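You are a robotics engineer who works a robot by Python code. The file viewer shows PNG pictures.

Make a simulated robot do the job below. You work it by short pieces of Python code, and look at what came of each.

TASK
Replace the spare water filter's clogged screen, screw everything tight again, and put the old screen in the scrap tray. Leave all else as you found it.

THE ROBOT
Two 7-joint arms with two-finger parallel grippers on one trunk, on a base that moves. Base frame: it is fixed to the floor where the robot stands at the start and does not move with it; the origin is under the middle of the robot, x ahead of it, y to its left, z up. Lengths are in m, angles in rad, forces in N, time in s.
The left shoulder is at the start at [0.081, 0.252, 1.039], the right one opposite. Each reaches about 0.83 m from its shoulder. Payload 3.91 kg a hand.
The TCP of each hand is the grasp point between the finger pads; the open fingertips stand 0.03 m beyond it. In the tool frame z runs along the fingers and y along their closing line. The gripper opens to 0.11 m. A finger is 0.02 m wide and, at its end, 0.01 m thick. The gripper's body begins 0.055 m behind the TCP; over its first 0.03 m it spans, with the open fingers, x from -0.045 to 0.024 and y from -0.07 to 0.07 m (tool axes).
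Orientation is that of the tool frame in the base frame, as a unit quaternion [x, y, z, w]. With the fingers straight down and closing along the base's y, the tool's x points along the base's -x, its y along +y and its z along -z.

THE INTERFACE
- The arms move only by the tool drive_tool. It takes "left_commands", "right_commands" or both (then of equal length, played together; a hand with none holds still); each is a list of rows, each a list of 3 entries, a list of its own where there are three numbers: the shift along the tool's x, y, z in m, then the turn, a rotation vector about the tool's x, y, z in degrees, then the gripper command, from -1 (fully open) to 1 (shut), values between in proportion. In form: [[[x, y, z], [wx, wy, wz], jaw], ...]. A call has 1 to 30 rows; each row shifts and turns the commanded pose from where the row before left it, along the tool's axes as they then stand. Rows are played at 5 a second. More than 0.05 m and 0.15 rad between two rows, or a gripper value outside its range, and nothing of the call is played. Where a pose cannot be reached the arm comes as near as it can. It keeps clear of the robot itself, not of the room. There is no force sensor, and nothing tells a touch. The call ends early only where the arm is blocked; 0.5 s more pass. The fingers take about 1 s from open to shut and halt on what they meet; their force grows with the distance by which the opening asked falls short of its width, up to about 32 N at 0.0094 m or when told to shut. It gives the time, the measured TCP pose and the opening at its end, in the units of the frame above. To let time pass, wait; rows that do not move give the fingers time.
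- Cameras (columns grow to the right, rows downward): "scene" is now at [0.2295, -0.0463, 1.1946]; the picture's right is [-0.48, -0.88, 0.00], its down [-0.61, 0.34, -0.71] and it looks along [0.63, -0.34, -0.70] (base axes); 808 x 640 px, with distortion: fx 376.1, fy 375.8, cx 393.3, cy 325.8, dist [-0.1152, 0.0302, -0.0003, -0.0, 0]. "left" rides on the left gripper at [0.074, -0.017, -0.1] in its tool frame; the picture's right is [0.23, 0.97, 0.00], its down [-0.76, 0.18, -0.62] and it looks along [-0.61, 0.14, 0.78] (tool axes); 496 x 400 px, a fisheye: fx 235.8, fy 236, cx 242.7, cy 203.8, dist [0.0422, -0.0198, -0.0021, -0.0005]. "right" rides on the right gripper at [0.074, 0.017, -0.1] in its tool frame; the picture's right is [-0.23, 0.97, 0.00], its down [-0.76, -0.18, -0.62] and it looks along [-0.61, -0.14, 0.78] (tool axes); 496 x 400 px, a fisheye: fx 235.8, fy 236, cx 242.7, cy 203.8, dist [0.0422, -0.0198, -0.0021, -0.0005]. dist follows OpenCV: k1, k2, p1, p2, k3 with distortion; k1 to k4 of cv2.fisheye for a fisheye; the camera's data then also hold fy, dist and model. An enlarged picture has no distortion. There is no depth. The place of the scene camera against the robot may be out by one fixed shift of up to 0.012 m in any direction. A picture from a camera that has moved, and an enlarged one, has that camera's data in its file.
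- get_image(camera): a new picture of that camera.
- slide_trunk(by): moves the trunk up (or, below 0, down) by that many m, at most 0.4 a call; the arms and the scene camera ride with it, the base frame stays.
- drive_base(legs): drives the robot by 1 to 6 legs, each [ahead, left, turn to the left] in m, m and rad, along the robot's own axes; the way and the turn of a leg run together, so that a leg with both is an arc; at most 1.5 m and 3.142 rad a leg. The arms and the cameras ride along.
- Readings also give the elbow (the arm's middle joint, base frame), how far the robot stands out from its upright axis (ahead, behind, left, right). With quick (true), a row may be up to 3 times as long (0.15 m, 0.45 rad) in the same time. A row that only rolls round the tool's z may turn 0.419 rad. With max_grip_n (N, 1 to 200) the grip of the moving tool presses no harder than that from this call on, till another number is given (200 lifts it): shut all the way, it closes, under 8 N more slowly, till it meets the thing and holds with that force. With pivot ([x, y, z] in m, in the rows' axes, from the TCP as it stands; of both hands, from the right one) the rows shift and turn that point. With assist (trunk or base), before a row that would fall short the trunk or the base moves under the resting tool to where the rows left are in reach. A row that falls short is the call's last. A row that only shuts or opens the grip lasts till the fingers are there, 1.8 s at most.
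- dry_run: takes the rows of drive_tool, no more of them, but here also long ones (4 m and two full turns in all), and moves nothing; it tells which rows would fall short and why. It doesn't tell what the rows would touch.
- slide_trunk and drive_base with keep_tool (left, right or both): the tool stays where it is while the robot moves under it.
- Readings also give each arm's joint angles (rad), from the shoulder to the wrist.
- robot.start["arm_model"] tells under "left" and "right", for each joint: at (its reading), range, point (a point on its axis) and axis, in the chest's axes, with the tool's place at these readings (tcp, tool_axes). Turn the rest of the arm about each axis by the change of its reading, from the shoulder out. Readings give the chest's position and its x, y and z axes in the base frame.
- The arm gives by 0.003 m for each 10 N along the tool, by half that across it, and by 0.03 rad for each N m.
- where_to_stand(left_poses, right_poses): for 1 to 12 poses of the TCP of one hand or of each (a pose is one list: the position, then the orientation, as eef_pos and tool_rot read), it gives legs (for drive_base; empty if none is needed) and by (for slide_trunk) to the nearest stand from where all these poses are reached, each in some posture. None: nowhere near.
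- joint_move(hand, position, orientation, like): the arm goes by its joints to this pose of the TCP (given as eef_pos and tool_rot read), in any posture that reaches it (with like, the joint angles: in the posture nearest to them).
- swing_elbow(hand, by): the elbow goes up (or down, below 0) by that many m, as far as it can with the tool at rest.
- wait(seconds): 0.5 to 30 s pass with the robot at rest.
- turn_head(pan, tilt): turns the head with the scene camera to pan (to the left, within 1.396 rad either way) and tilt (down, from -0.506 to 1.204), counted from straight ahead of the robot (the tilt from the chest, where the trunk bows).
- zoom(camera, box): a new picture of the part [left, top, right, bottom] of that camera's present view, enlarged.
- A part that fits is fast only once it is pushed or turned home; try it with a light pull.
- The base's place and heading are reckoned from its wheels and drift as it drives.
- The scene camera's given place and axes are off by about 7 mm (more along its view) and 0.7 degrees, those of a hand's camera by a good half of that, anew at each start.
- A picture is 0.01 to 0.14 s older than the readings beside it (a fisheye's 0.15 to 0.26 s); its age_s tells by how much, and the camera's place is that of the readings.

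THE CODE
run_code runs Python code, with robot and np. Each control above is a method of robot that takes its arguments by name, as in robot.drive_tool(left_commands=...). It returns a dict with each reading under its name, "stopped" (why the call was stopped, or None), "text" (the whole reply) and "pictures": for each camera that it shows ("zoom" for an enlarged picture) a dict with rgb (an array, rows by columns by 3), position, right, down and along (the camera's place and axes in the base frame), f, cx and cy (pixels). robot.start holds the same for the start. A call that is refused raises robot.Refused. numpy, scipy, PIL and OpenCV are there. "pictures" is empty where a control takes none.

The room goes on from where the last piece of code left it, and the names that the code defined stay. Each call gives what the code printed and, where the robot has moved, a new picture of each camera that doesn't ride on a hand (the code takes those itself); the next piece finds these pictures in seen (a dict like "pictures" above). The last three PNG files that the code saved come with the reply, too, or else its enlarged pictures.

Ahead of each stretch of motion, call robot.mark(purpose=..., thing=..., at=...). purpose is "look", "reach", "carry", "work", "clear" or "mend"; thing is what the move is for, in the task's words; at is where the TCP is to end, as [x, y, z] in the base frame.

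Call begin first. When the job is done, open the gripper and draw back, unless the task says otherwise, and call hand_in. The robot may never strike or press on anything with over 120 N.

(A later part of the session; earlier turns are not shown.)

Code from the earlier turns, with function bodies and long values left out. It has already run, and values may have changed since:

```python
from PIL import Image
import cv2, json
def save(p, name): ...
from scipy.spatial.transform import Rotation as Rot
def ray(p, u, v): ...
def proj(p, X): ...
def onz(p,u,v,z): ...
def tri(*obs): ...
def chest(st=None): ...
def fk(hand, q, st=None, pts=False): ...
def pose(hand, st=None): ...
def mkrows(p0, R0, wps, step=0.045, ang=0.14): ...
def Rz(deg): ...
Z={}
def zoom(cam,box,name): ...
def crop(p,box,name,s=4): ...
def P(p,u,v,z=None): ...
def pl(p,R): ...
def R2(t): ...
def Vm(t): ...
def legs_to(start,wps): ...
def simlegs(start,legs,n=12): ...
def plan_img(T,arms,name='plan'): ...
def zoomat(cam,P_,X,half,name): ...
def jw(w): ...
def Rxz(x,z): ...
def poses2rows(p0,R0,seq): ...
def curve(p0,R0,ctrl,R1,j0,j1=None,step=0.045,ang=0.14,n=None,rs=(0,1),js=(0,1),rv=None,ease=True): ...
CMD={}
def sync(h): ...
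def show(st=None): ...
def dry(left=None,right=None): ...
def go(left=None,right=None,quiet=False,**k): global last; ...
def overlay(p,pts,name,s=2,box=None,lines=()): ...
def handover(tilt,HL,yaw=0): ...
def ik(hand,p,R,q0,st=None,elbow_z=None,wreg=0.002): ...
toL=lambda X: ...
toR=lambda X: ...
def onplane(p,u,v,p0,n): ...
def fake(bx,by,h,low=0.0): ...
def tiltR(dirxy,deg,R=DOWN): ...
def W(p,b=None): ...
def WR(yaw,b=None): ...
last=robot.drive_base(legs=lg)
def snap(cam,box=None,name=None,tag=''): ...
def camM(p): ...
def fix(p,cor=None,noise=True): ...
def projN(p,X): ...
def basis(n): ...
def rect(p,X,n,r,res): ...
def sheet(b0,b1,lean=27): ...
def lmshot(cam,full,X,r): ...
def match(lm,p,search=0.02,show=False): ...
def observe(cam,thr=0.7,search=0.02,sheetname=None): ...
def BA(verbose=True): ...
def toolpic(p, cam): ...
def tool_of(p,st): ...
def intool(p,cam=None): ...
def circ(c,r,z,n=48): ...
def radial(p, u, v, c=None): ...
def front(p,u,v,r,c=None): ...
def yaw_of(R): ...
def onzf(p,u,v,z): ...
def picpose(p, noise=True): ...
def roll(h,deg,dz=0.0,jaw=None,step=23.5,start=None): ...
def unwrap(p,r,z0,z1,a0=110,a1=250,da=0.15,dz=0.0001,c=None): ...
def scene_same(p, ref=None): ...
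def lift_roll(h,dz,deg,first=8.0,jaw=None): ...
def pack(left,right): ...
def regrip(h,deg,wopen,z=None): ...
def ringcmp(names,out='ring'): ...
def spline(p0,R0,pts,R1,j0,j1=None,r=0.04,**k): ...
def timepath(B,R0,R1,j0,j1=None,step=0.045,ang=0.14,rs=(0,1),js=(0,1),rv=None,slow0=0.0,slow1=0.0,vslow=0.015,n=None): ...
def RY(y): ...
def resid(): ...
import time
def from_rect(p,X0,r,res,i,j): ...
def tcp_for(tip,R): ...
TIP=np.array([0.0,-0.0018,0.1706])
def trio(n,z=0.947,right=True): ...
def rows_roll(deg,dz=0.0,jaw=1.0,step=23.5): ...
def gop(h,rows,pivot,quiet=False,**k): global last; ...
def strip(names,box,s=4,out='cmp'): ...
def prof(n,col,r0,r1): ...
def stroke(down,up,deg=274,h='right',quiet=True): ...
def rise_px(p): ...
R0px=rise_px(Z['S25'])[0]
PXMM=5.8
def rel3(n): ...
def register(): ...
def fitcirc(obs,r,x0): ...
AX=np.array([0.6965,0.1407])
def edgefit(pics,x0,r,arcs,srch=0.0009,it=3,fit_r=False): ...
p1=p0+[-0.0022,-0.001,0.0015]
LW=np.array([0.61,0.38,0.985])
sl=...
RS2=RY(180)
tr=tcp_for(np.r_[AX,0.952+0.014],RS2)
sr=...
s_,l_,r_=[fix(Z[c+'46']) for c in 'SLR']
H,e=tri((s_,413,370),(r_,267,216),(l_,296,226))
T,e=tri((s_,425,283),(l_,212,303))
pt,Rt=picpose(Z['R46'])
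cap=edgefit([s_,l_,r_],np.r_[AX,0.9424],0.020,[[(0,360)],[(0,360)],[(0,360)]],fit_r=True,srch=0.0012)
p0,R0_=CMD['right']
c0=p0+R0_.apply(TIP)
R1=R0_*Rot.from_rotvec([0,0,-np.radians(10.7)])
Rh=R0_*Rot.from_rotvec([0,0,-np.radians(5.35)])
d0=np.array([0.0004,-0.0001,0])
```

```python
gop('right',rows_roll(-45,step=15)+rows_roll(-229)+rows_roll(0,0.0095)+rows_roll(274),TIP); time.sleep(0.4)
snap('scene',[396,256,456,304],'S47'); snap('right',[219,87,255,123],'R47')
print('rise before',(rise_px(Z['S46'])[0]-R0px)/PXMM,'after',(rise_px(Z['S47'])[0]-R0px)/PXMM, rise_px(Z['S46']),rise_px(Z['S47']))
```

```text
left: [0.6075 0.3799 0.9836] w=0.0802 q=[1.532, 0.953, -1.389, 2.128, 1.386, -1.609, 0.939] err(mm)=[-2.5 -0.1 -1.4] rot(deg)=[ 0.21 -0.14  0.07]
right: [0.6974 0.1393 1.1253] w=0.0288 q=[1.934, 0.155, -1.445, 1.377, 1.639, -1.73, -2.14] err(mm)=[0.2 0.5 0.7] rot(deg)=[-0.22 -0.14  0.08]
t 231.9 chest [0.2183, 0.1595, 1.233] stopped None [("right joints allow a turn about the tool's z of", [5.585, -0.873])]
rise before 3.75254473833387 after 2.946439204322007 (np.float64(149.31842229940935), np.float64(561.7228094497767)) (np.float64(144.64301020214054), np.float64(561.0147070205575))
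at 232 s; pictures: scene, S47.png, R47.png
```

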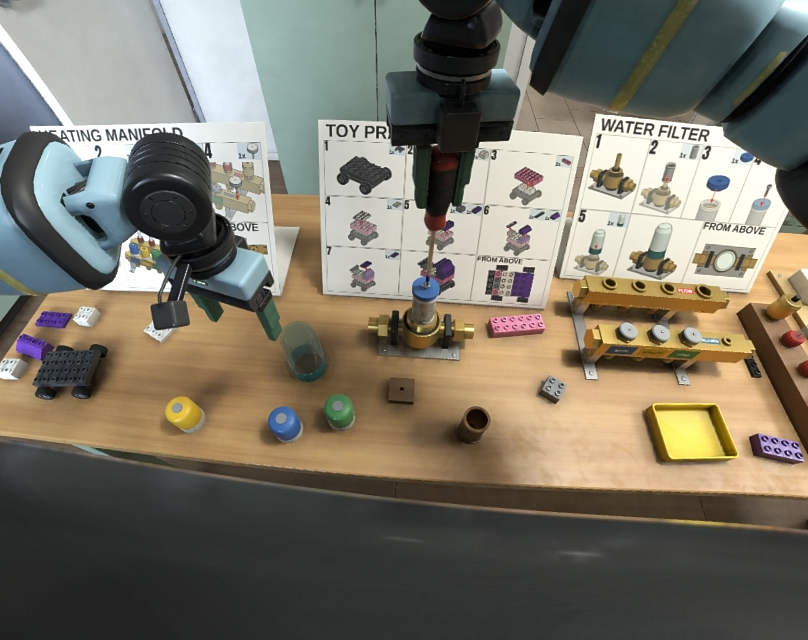

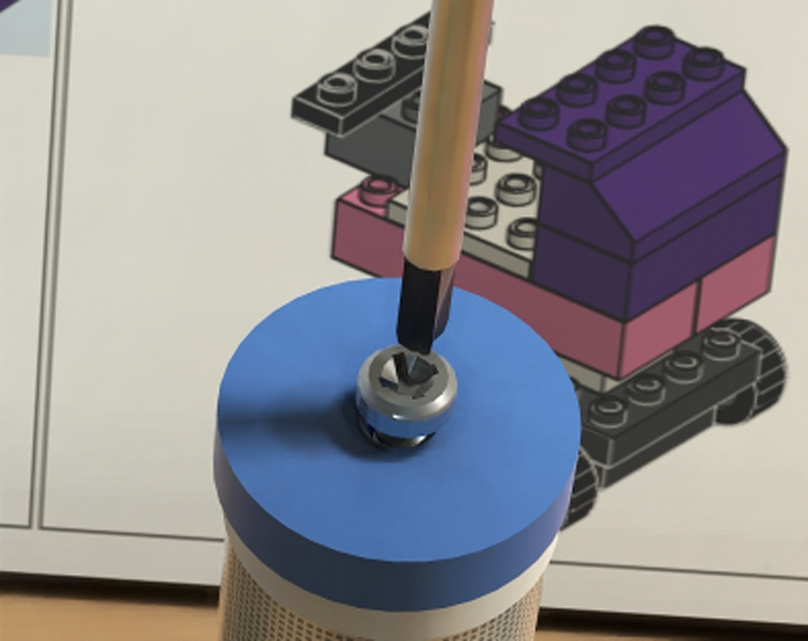

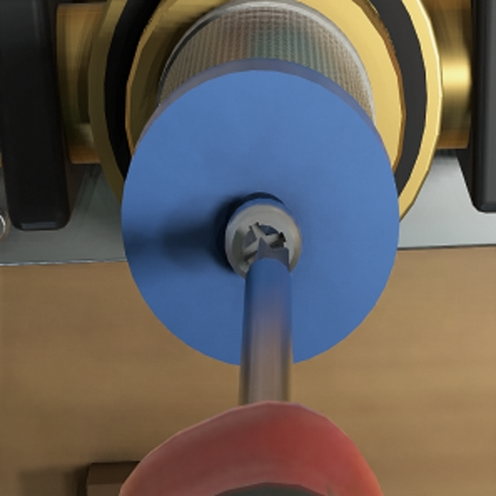

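```python
REFS=Z['S25']
def head_h(p):
    # head height over its first tight place, against the fixed sheet behind
    g=lambda q:q['rgb'][20:400,480:800].mean(2).astype(np.float32)
    (dx,dy),_=cv2.phaseCorrelate(g(REFS),g(p),cv2.createHanningWindow((320,380),cv2.CV_32F))
    a,c=rise_px(p); a0,c0=rise_px(REFS)
    return round(((c0-a0)-(c-a-dy))/PXMM,2), round((c0-(c-dy))/PXMM,2)
for n in ('S25','S26','S27','S28','S29','S30','S31','S46','S47'): print(n,head_h(Z[n]))
def stroke2(down,up,deg,shift=(0,0),back=None):
    R=CMD['right'][1]; s=R.inv().apply([shift[0],shift[1],0])
    rows=rows_roll(0,-down*0.6)+rows_roll(0,-down*0.4)+rows_roll(deg)+rows_roll(0,up)+rows_roll(-deg if back is None else back)
    rows[0][0][0]=float(s[0]); rows[0][0][1]=float(s[1])
    gop('right',rows,TIP,quiet=True); time.sleep(0.4)
    p=pose('right')[0]; print('t',last['time'],p,np.round((p-CMD['right'][0])*1000,1),last['right_joint angles'],last['right_width'],last['stopped'])
TIGHT=270; hprev=head_h(Z['S47'])[0]
for k in range(4):
    stroke2(0.0100,0.00925,-274,shift=(0,0.0005) if k==0 else (0,0)); TIGHT+=270
    p=snap('scene',[396,256,456,304],'S48'); h_=head_h(p); print(TIGHT,h_)
    ok=0.5<hprev-h_[0]<1.05; hprev=h_[0]
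    if not ok: break
trio('48')
```

```text
S25 (np.float64(0.0), np.float64(0.0))
S26 (np.float64(0.22), np.float64(0.26))
S27 (np.float64(0.28), np.float64(-0.11))
S28 (np.float64(0.49), np.float64(0.31))
S29 (np.float64(0.81), np.float64(-0.24))
S30 (np.float64(3.37), np.float64(0.11))
S31 (np.float64(4.65), np.float64(-0.22))
S46 (np.float64(4.82), np.float64(1.07))
S47 (np.float64(4.09), np.float64(1.14))
t 237.6 [0.6969 0.1411 1.1244] [-0.3  1.8  0.6] [1.92, 0.154, -1.422, 1.381, 1.62, -1.745, -2.131] 0.0288 None
540 (np.float64(3.32), np.float64(0.98))
t 243.5 [0.696  0.1405 1.1228] [-1.2  1.2 -0.3] [1.922, 0.155, -1.422, 1.384, 1.621, -1.745, -2.133] 0.0288 None
810 (np.float64(2.4), np.float64(0.88))
t 249.4 [0.697  0.1384 1.1208] [-0.2 -0.9 -1.5] [1.901, 0.157, -1.414, 1.381, 1.607, -1.745, -2.135] 0.0288 None
1080 (np.float64(1.94), np.float64(1.17))
at 249 s; pictures: scene, S48.png, L48.png, R48.png
```

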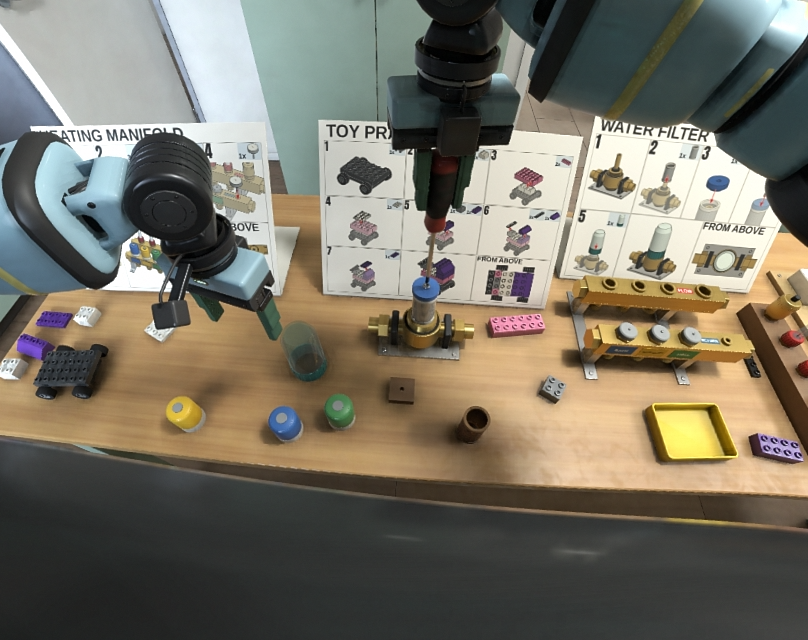

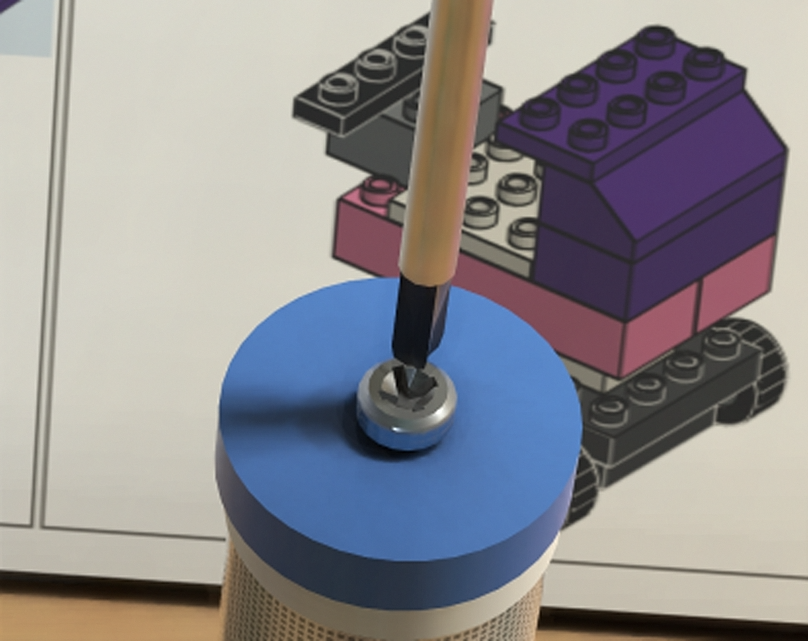

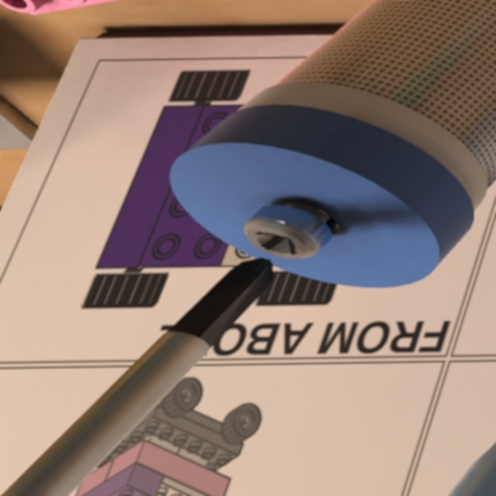

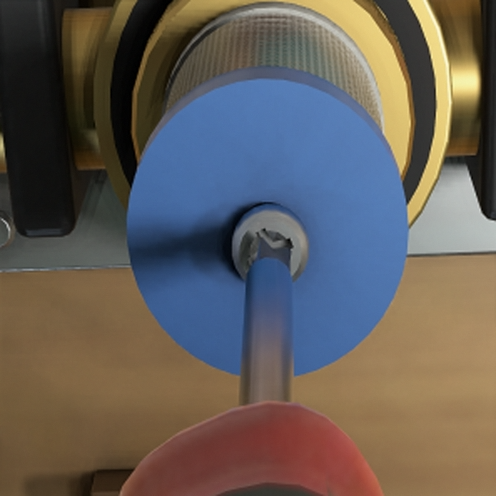

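```python
stroke2(0.0100,0.00925,-274); TIGHT+=270
p=snap('scene',[396,256,456,304],'S49'); h_=head_h(p); print(TIGHT,h_,h_[0]-h_[1])
gop('right',rows_roll(0,-0.006)+rows_roll(0,-0.0045)+rows_roll(-184)+rows_roll(-90,step=15),TIP); TIGHT+=270; time.sleep(0.4)
trio('50'); h_=head_h(Z['S50']); print(TIGHT,h_,h_[0]-h_[1])
```

```text
t 255.2 [0.6981 0.1406 1.1222] [0.9 1.3 0.6] [1.897, 0.15, -1.407, 1.375, 1.6, -1.756, -2.136] 0.0288 None
1350 (np.float64(1.27), np.float64(1.19)) 0.08000000000000007
left: [0.608  0.38   0.9846] w=0.0802 q=[1.536, 0.953, -1.388, 2.129, 1.386, -1.611, 0.941] err(mm)=[-2.   0.  -0.4] rot(deg)=[ 0.2  -0.26  0.07]
right: [0.6969 0.142  1.1134] w=0.0288 q=[1.922, 0.15, -1.459, 1.372, 1.635, -1.714, 2.639] err(mm)=[-1.8  0.7  2.3] rot(deg)=[-0.02  0.32  0.27]
t 258.8 chest [0.2177, 0.1581, 1.2308] stopped None [("right joints allow a turn about the tool's z of", [0.349, -5.585])]
1620 (np.float64(0.52), np.float64(1.23)) -0.71
at 259 s; pictures: scene, S50.png, L50.png, R50.png
```

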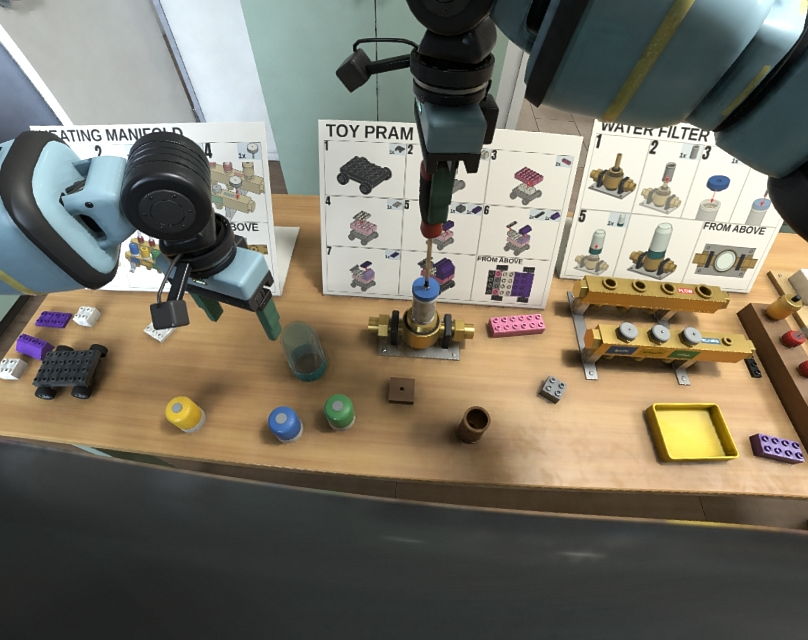

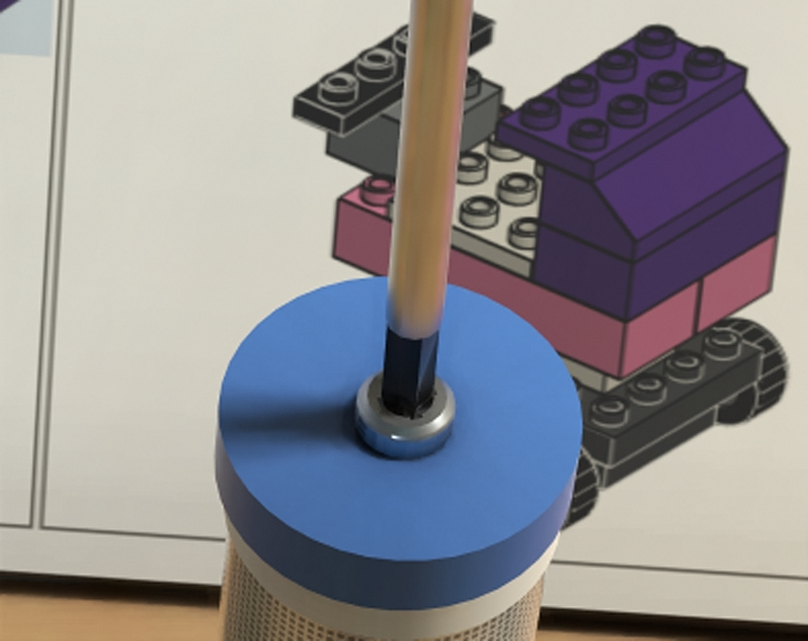

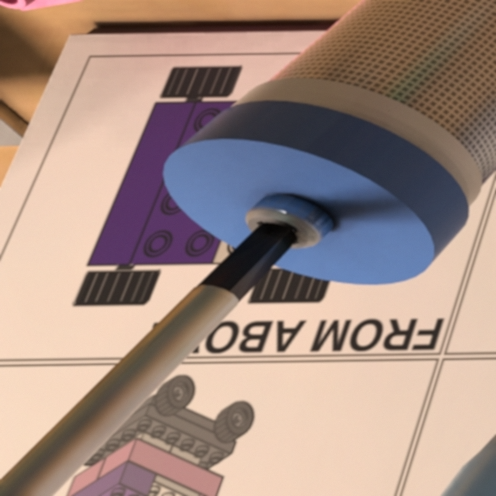

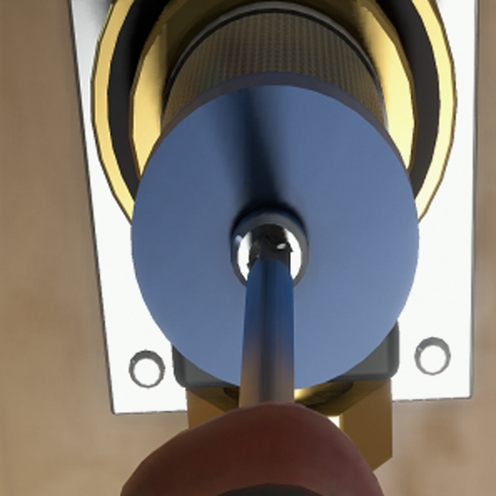

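```python
gop('right',rows_roll(0,0.0098)+rows_roll(274)+rows_roll(0,-0.0065)+rows_roll(0,-0.0055)+rows_roll(-94,step=16),TIP); time.sleep(0.4)
def tight_report(n):
    snap('scene',[396,256,456,304],'S'+n); snap('right',[226,96,250,120],'R'+n)
    p,R=pose('right'); q=last['right_joint angles']
    print('yaw',round(yaw_of(R),1),'cmd',round(yaw_of(CMD['right'][1]),1),'fk yaw',round(yaw_of(Rot.from_matrix(fk('right',q)[1])),1),'z',p[2],'head',head_h(Z['S'+n]))
    a=Image.fromarray(Z['S'+n]['rgb']).crop((335,330,475,470)).resize((560,560),Image.BICUBIC); b=Image.fromarray(Z['R'+n]['rgb']).crop((150,130,350,330)).resize((560,560),Image.BICUBIC)
    return np.hstack([np.array(a),np.array(b)])
T1=tight_report('51'); Image.fromarray(T1).save('cmp.png')
```

```text
left: [0.6062 0.3794 0.985 ] w=0.0802 q=[1.532, 0.953, -1.389, 2.128, 1.386, -1.609, 0.939] err(mm)=[-3.8 -0.6  0. ] rot(deg)=[ 0.21 -0.14  0.07]
right: [0.6934 0.1402 1.1138] w=0.0288 q=[1.881, 0.154, -1.407, 1.403, 1.58, -1.752, -0.482] err(mm)=[-1.7 -0.7  4.9] rot(deg)=[-0.46 -0.51  0.11]
t 263.7 chest [0.2183, 0.1589, 1.232] stopped None [("right joints allow a turn about the tool's z of", [3.491, -2.443])]
yaw 96.8 cmd 96.7 fk yaw 96.9 z 1.1138 head (np.float64(0.37), np.float64(1.34))
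at 264 s; pictures: scene, S51.png, R51.png, cmp.png
```

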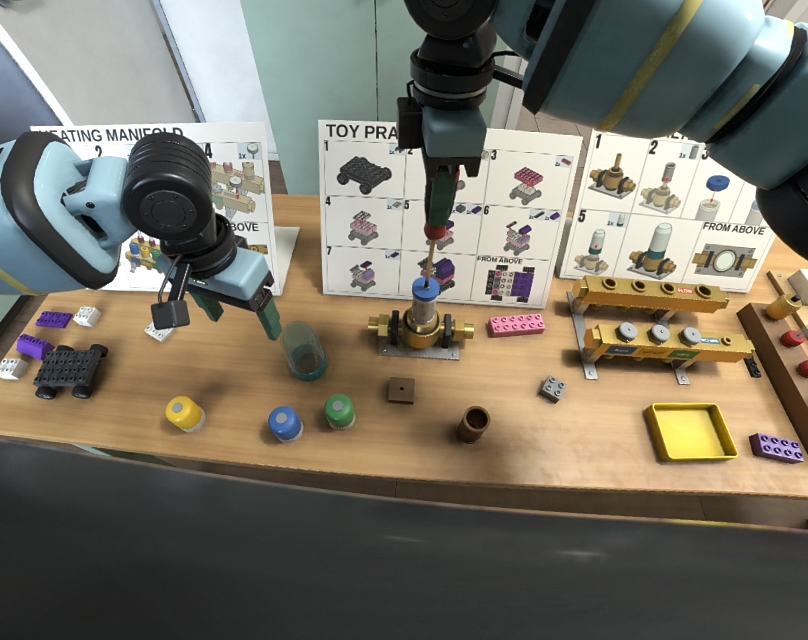

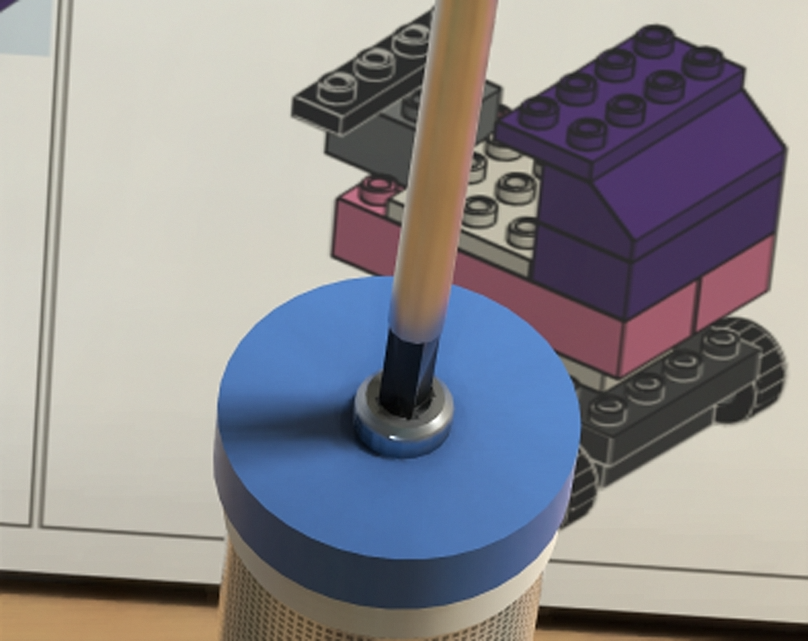

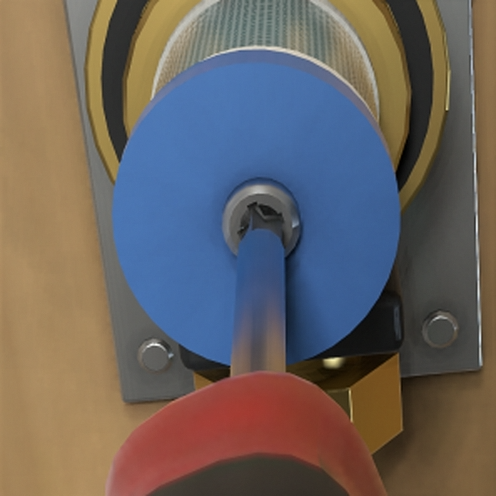

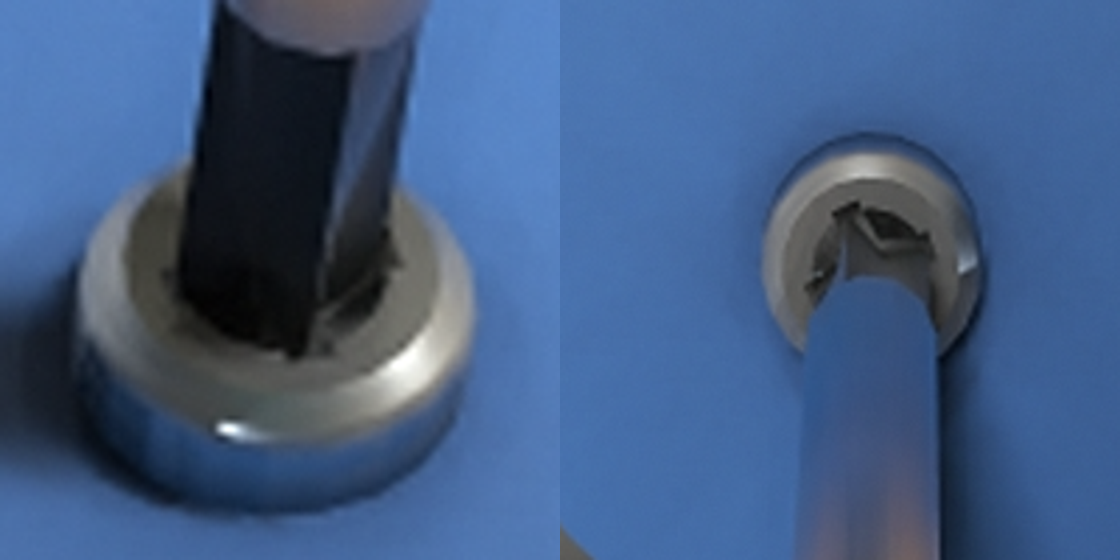

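```python
TIGHT+=90; tiles=[]
for k in range(2):
    gop('right',rows_roll(-40,step=10),TIP,quiet=True); time.sleep(0.3); TIGHT+=40
    tiles.append(tight_report('52')); e=(yaw_of(pose('right')[1])-yaw_of(CMD['right'][1])+180)%360-180
    if abs(e)>0.5: break
Image.fromarray(np.vstack(tiles)).save('cmp.png'); show()
```

```text
yaw 56.9 cmd 56.7 fk yaw 56.7 z 1.114 head (np.float64(0.25), np.float64(1.32))
yaw 16.7 cmd 16.7 fk yaw 16.9 z 1.1137 head (np.float64(0.09), np.float64(1.15))
left: [0.6063 0.3793 0.9853] w=0.0802 q=[1.536, 0.953, -1.388, 2.129, 1.386, -1.611, 0.941] err(mm)=[-3.7 -0.7  0.3] rot(deg)=[ 0.2  -0.26  0.07]
right: [0.6952 0.1431 1.1137] w=0.0288 q=[1.89, 0.14, -1.415, 1.381, 1.592, -1.756, 0.909] err(mm)=[-1.2  0.3  4.8] rot(deg)=[-0.83  0.11 -0.02]
t 266.1 chest [0.2187, 0.1587, 1.2315] stopped None [("right joints allow a turn about the tool's z of", [2.094, -3.84])]
at 266 s; pictures: scene, S52.png, R52.png, cmp.png
```

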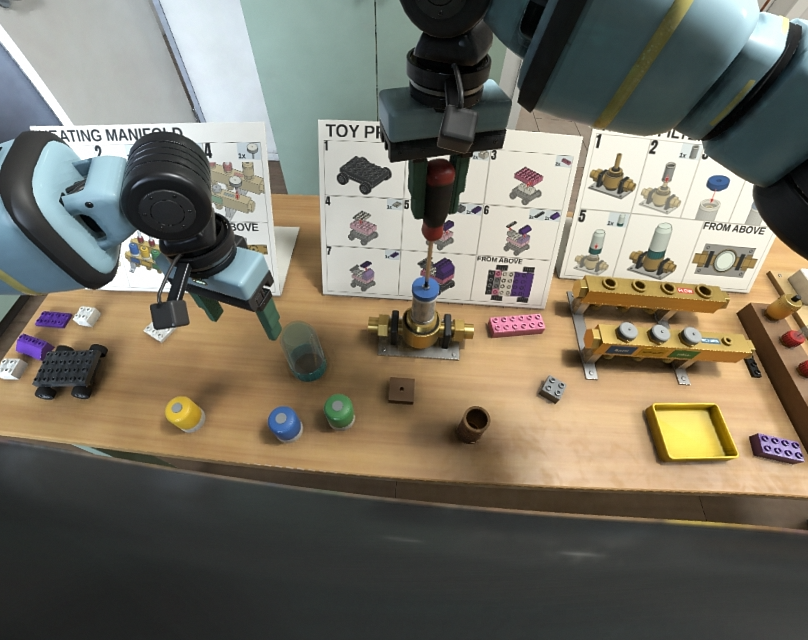

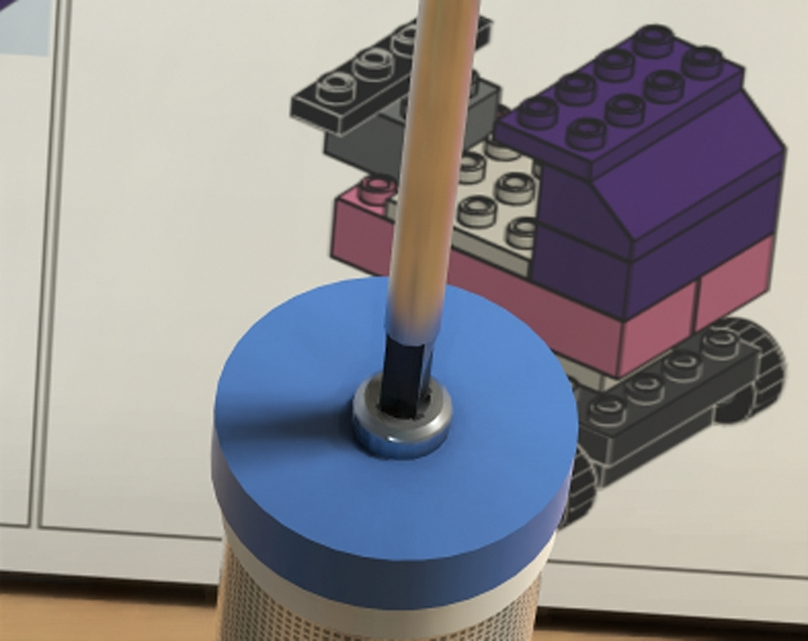

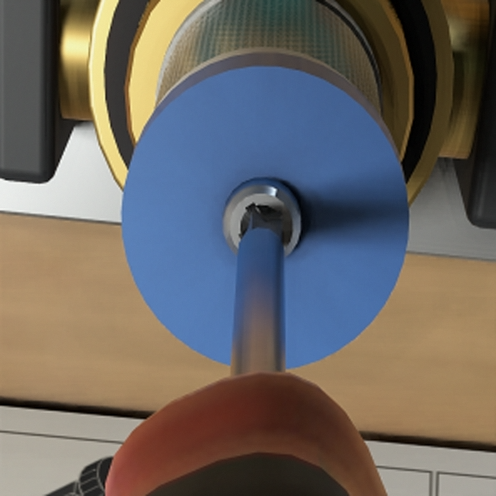

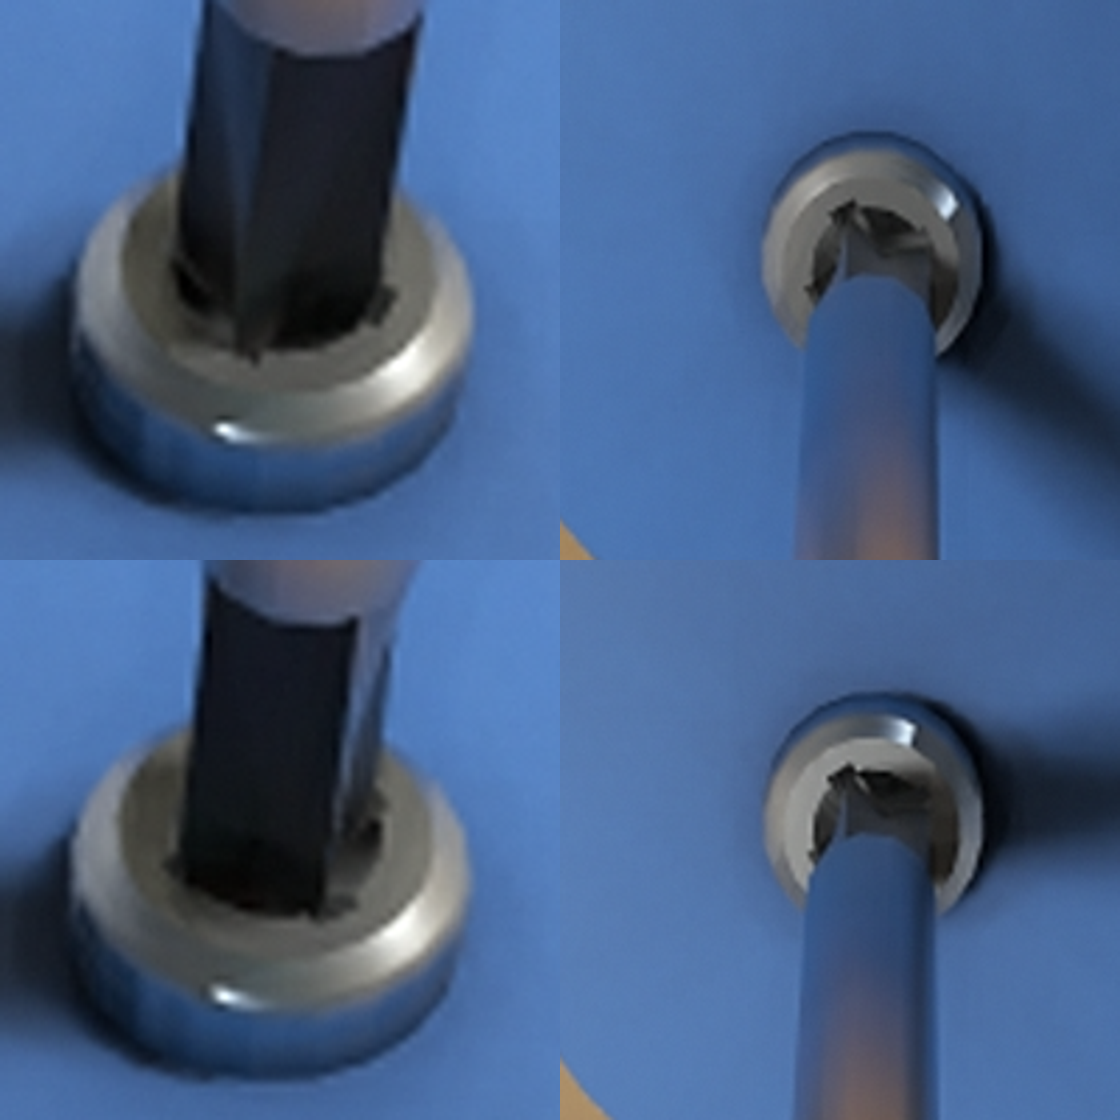

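```python
tiles=[]
for k in range(2):
    gop('right',rows_roll(-15,step=7.5),TIP,quiet=True); time.sleep(0.3); TIGHT+=15
    tiles.append(tight_report('53')); e=(yaw_of(pose('right')[1])-yaw_of(CMD['right'][1])+180)%360-180
    if abs(e)>0.6: break
Image.fromarray(np.vstack(tiles)).save('cmp.png'); show()
```

```text
yaw 2.2 cmd 1.7 fk yaw 2.1 z 1.1137 head (np.float64(0.1), np.float64(1.3))
yaw -13.1 cmd -13.3 fk yaw -13.1 z 1.1134 head (np.float64(0.03), np.float64(1.31))
left: [0.6062 0.3792 0.9854] w=0.0802 q=[1.534, 0.953, -1.389, 2.128, 1.386, -1.609, 0.939] err(mm)=[-3.8 -0.8  0.4] rot(deg)=[ 0.2  -0.26  0.07]
right: [0.6967 0.1443 1.1134] w=0.0288 q=[1.892, 0.134, -1.422, 1.36, 1.6, -1.752, 1.419] err(mm)=[-0.6  1.4  4.5] rot(deg)=[-0.74  0.55  0.2 ]
t 267.7 chest [0.2183, 0.1588, 1.232] stopped None [("right joints allow a turn about the tool's z of", [1.571, -4.363])]
at 268 s; pictures: scene, S53.png, R53.png, cmp.png
```

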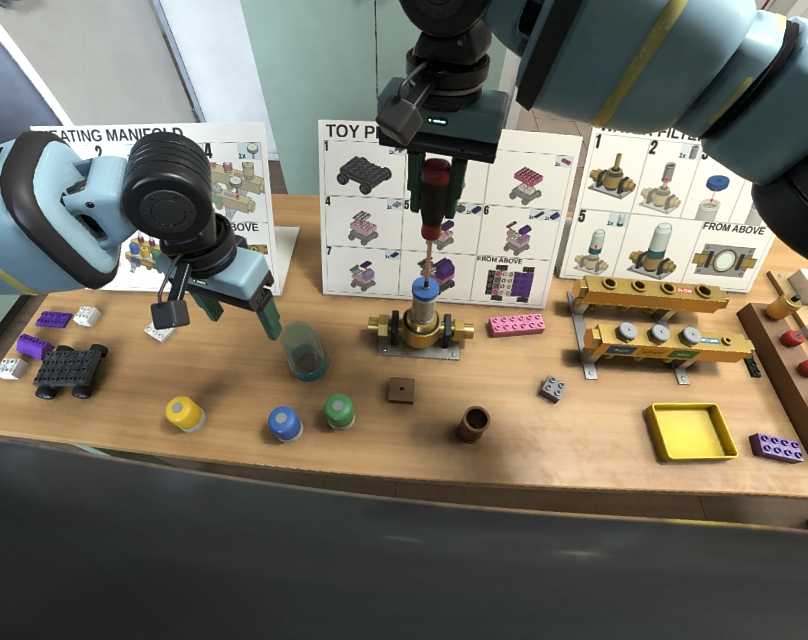

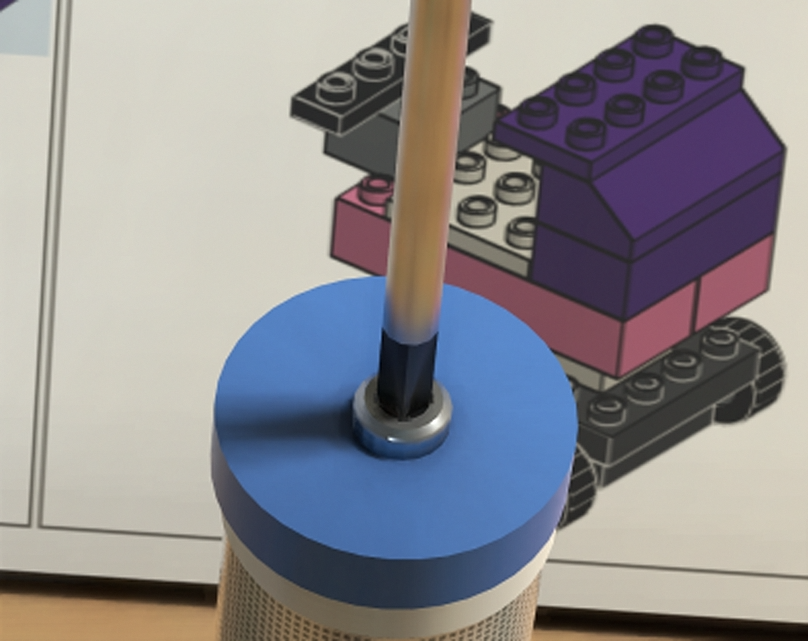

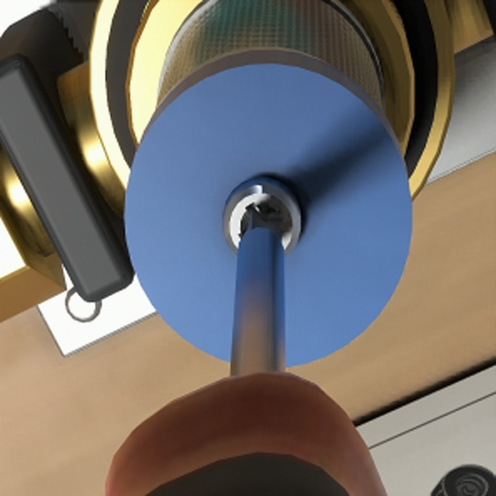

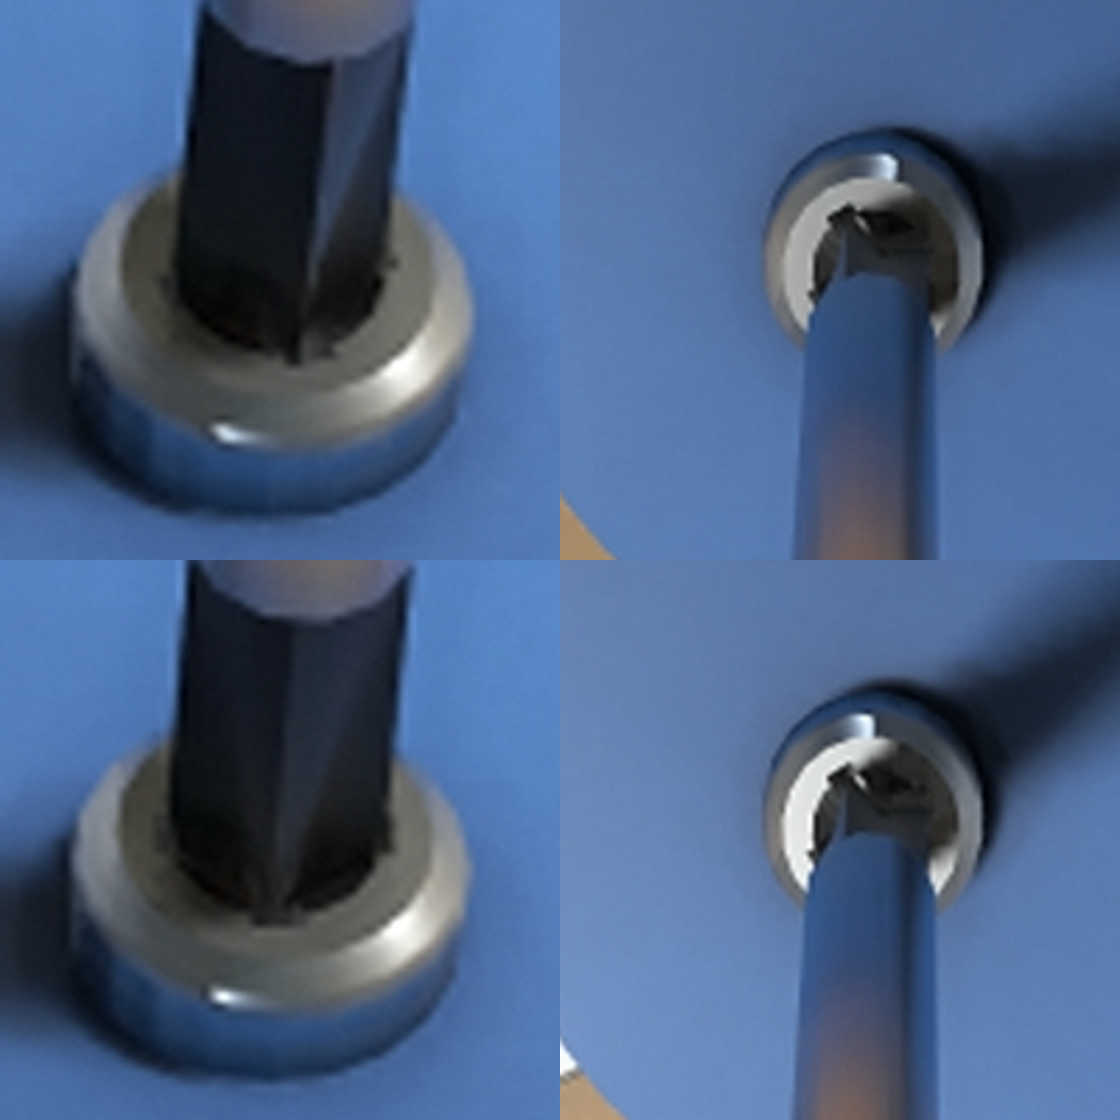

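```python
tiles=[tight_report('53')]
gop('right',rows_roll(-12,step=4),TIP,quiet=True); time.sleep(0.3); TIGHT+=12
tiles.append(tight_report('54'))
Image.fromarray(np.vstack(tiles)).save('cmp.png'); show()
```

```text
yaw -13.1 cmd -13.3 fk yaw -13.1 z 1.1134 head (np.float64(0.03), np.float64(1.31))
yaw -25.0 cmd -25.3 fk yaw -25.0 z 1.1125 head (np.float64(0.02), np.float64(1.3))
left: [0.6062 0.3795 0.9851] w=0.0802 q=[1.532, 0.953, -1.389, 2.128, 1.386, -1.609, 0.939] err(mm)=[-3.8 -0.5  0.1] rot(deg)=[ 0.2  -0.26  0.07]
right: [0.6962 0.1433 1.1125] w=0.0288 q=[1.887, 0.14, -1.415, 1.365, 1.597, -1.752, 1.625] err(mm)=[-1.5  0.6  3.6] rot(deg)=[-0.35  0.55  0.34]
t 268.7 chest [0.2183, 0.1589, 1.232] stopped None [("right joints allow a turn about the tool's z of", [1.396, -4.538])]
at 269 s; pictures: scene, S54.png, R54.png, cmp.png
```

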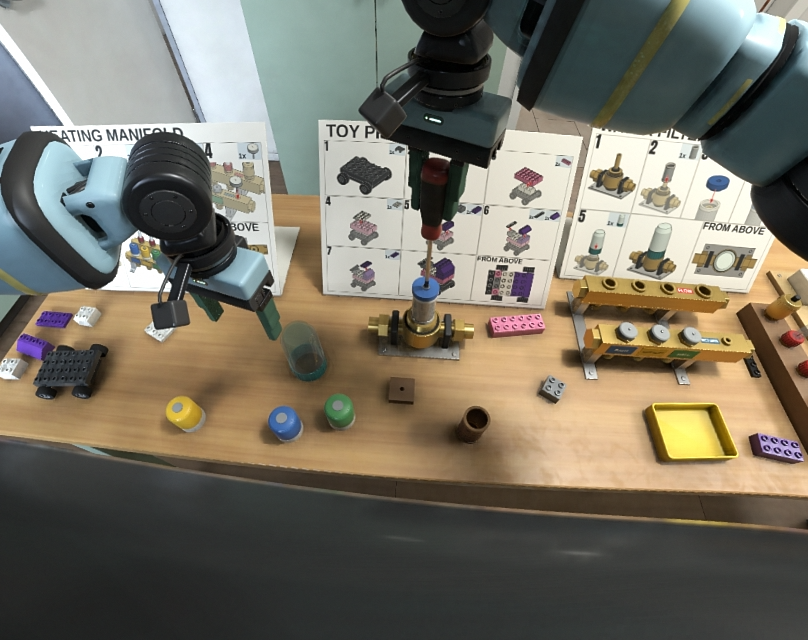

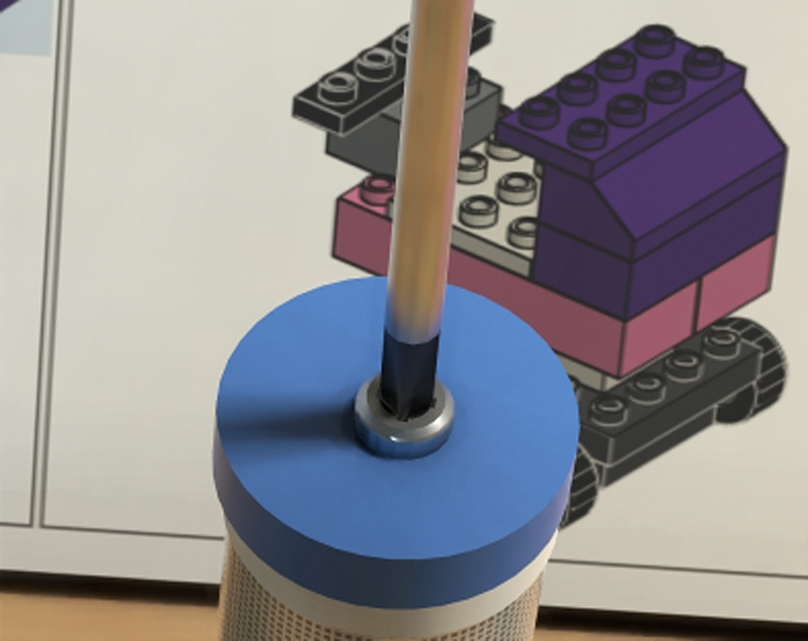

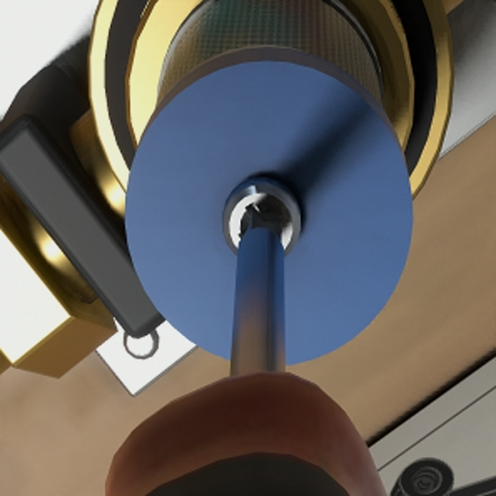

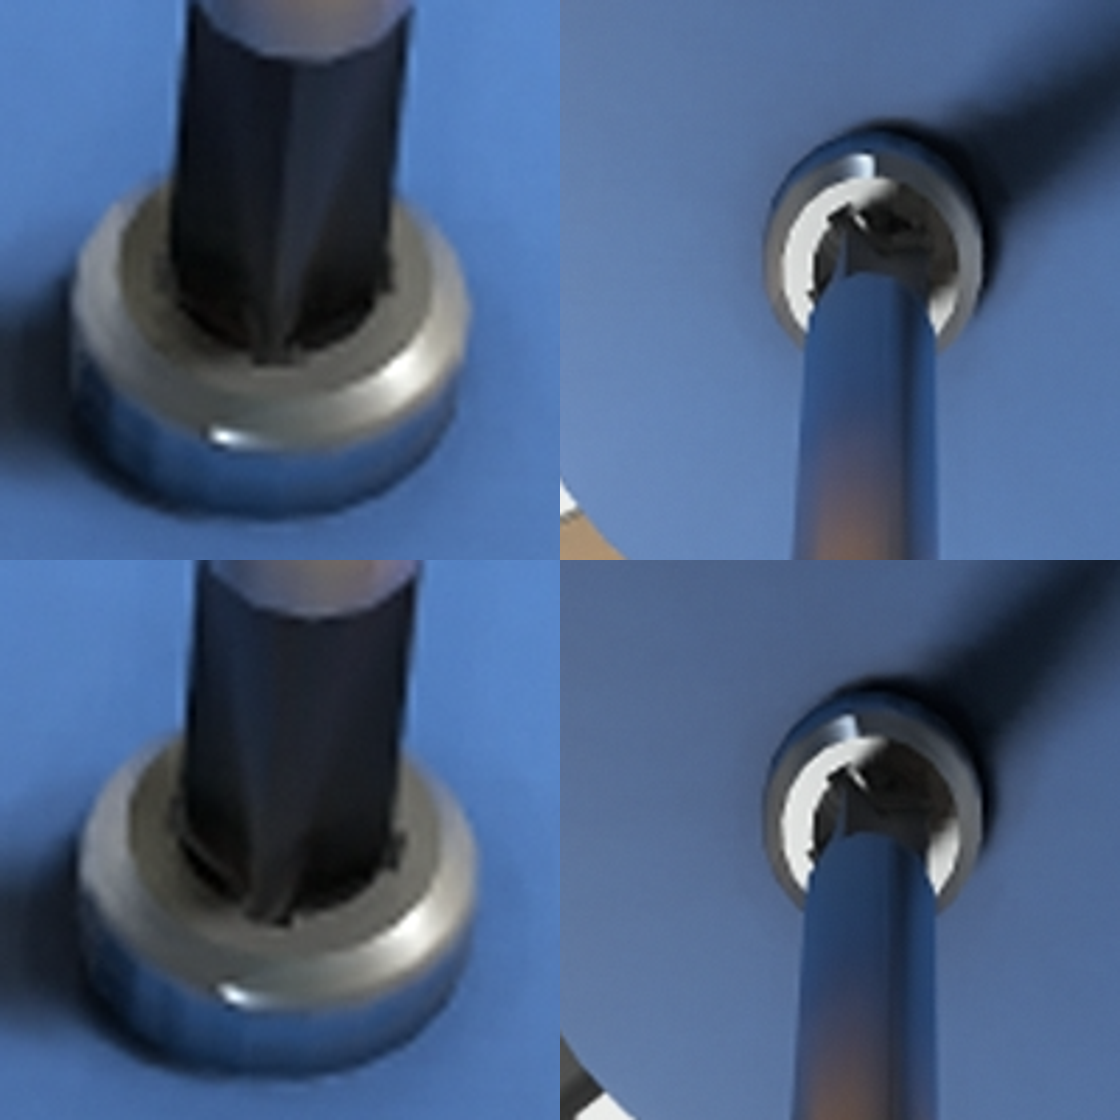

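```python
tiles=[]
for k in range(2):
    gop('right',rows_roll(-15,step=5),TIP,quiet=True); time.sleep(0.3); TIGHT+=15
    tiles.append(tight_report('55')); e=(yaw_of(pose('right')[1])-yaw_of(CMD['right'][1])+180)%360-180
    if abs(e)>0.65 or pose('right')[0][2]>1.1147: break
Image.fromarray(np.vstack(tiles)).save('cmp.png'); show()
```

```text
yaw -39.8 cmd -40.3 fk yaw -39.6 z 1.1133 head (np.float64(-0.06), np.float64(1.18))
yaw -54.5 cmd -55.3 fk yaw -54.6 z 1.1122 head (np.float64(-0.03), np.float64(1.13))
left: [0.6061 0.3793 0.9854] w=0.0802 q=[1.536, 0.953, -1.388, 2.129, 1.388, -1.611, 0.941] err(mm)=[-3.9 -0.7  0.4] rot(deg)=[ 0.2  -0.26  0.07]
right: [0.6971 0.1433 1.1122] w=0.0288 q=[1.899, 0.147, -1.426, 1.372, 1.607, -1.738, 2.142] err(mm)=[-1.3  1.2  3.3] rot(deg)=[-0.14  0.46  0.79]
t 270.6 chest [0.2187, 0.1578, 1.2324] stopped None [("right joints allow a turn about the tool's z of", [0.873, -5.061])]
at 271 s; pictures: scene, S55.png, R55.png, cmp.png
```

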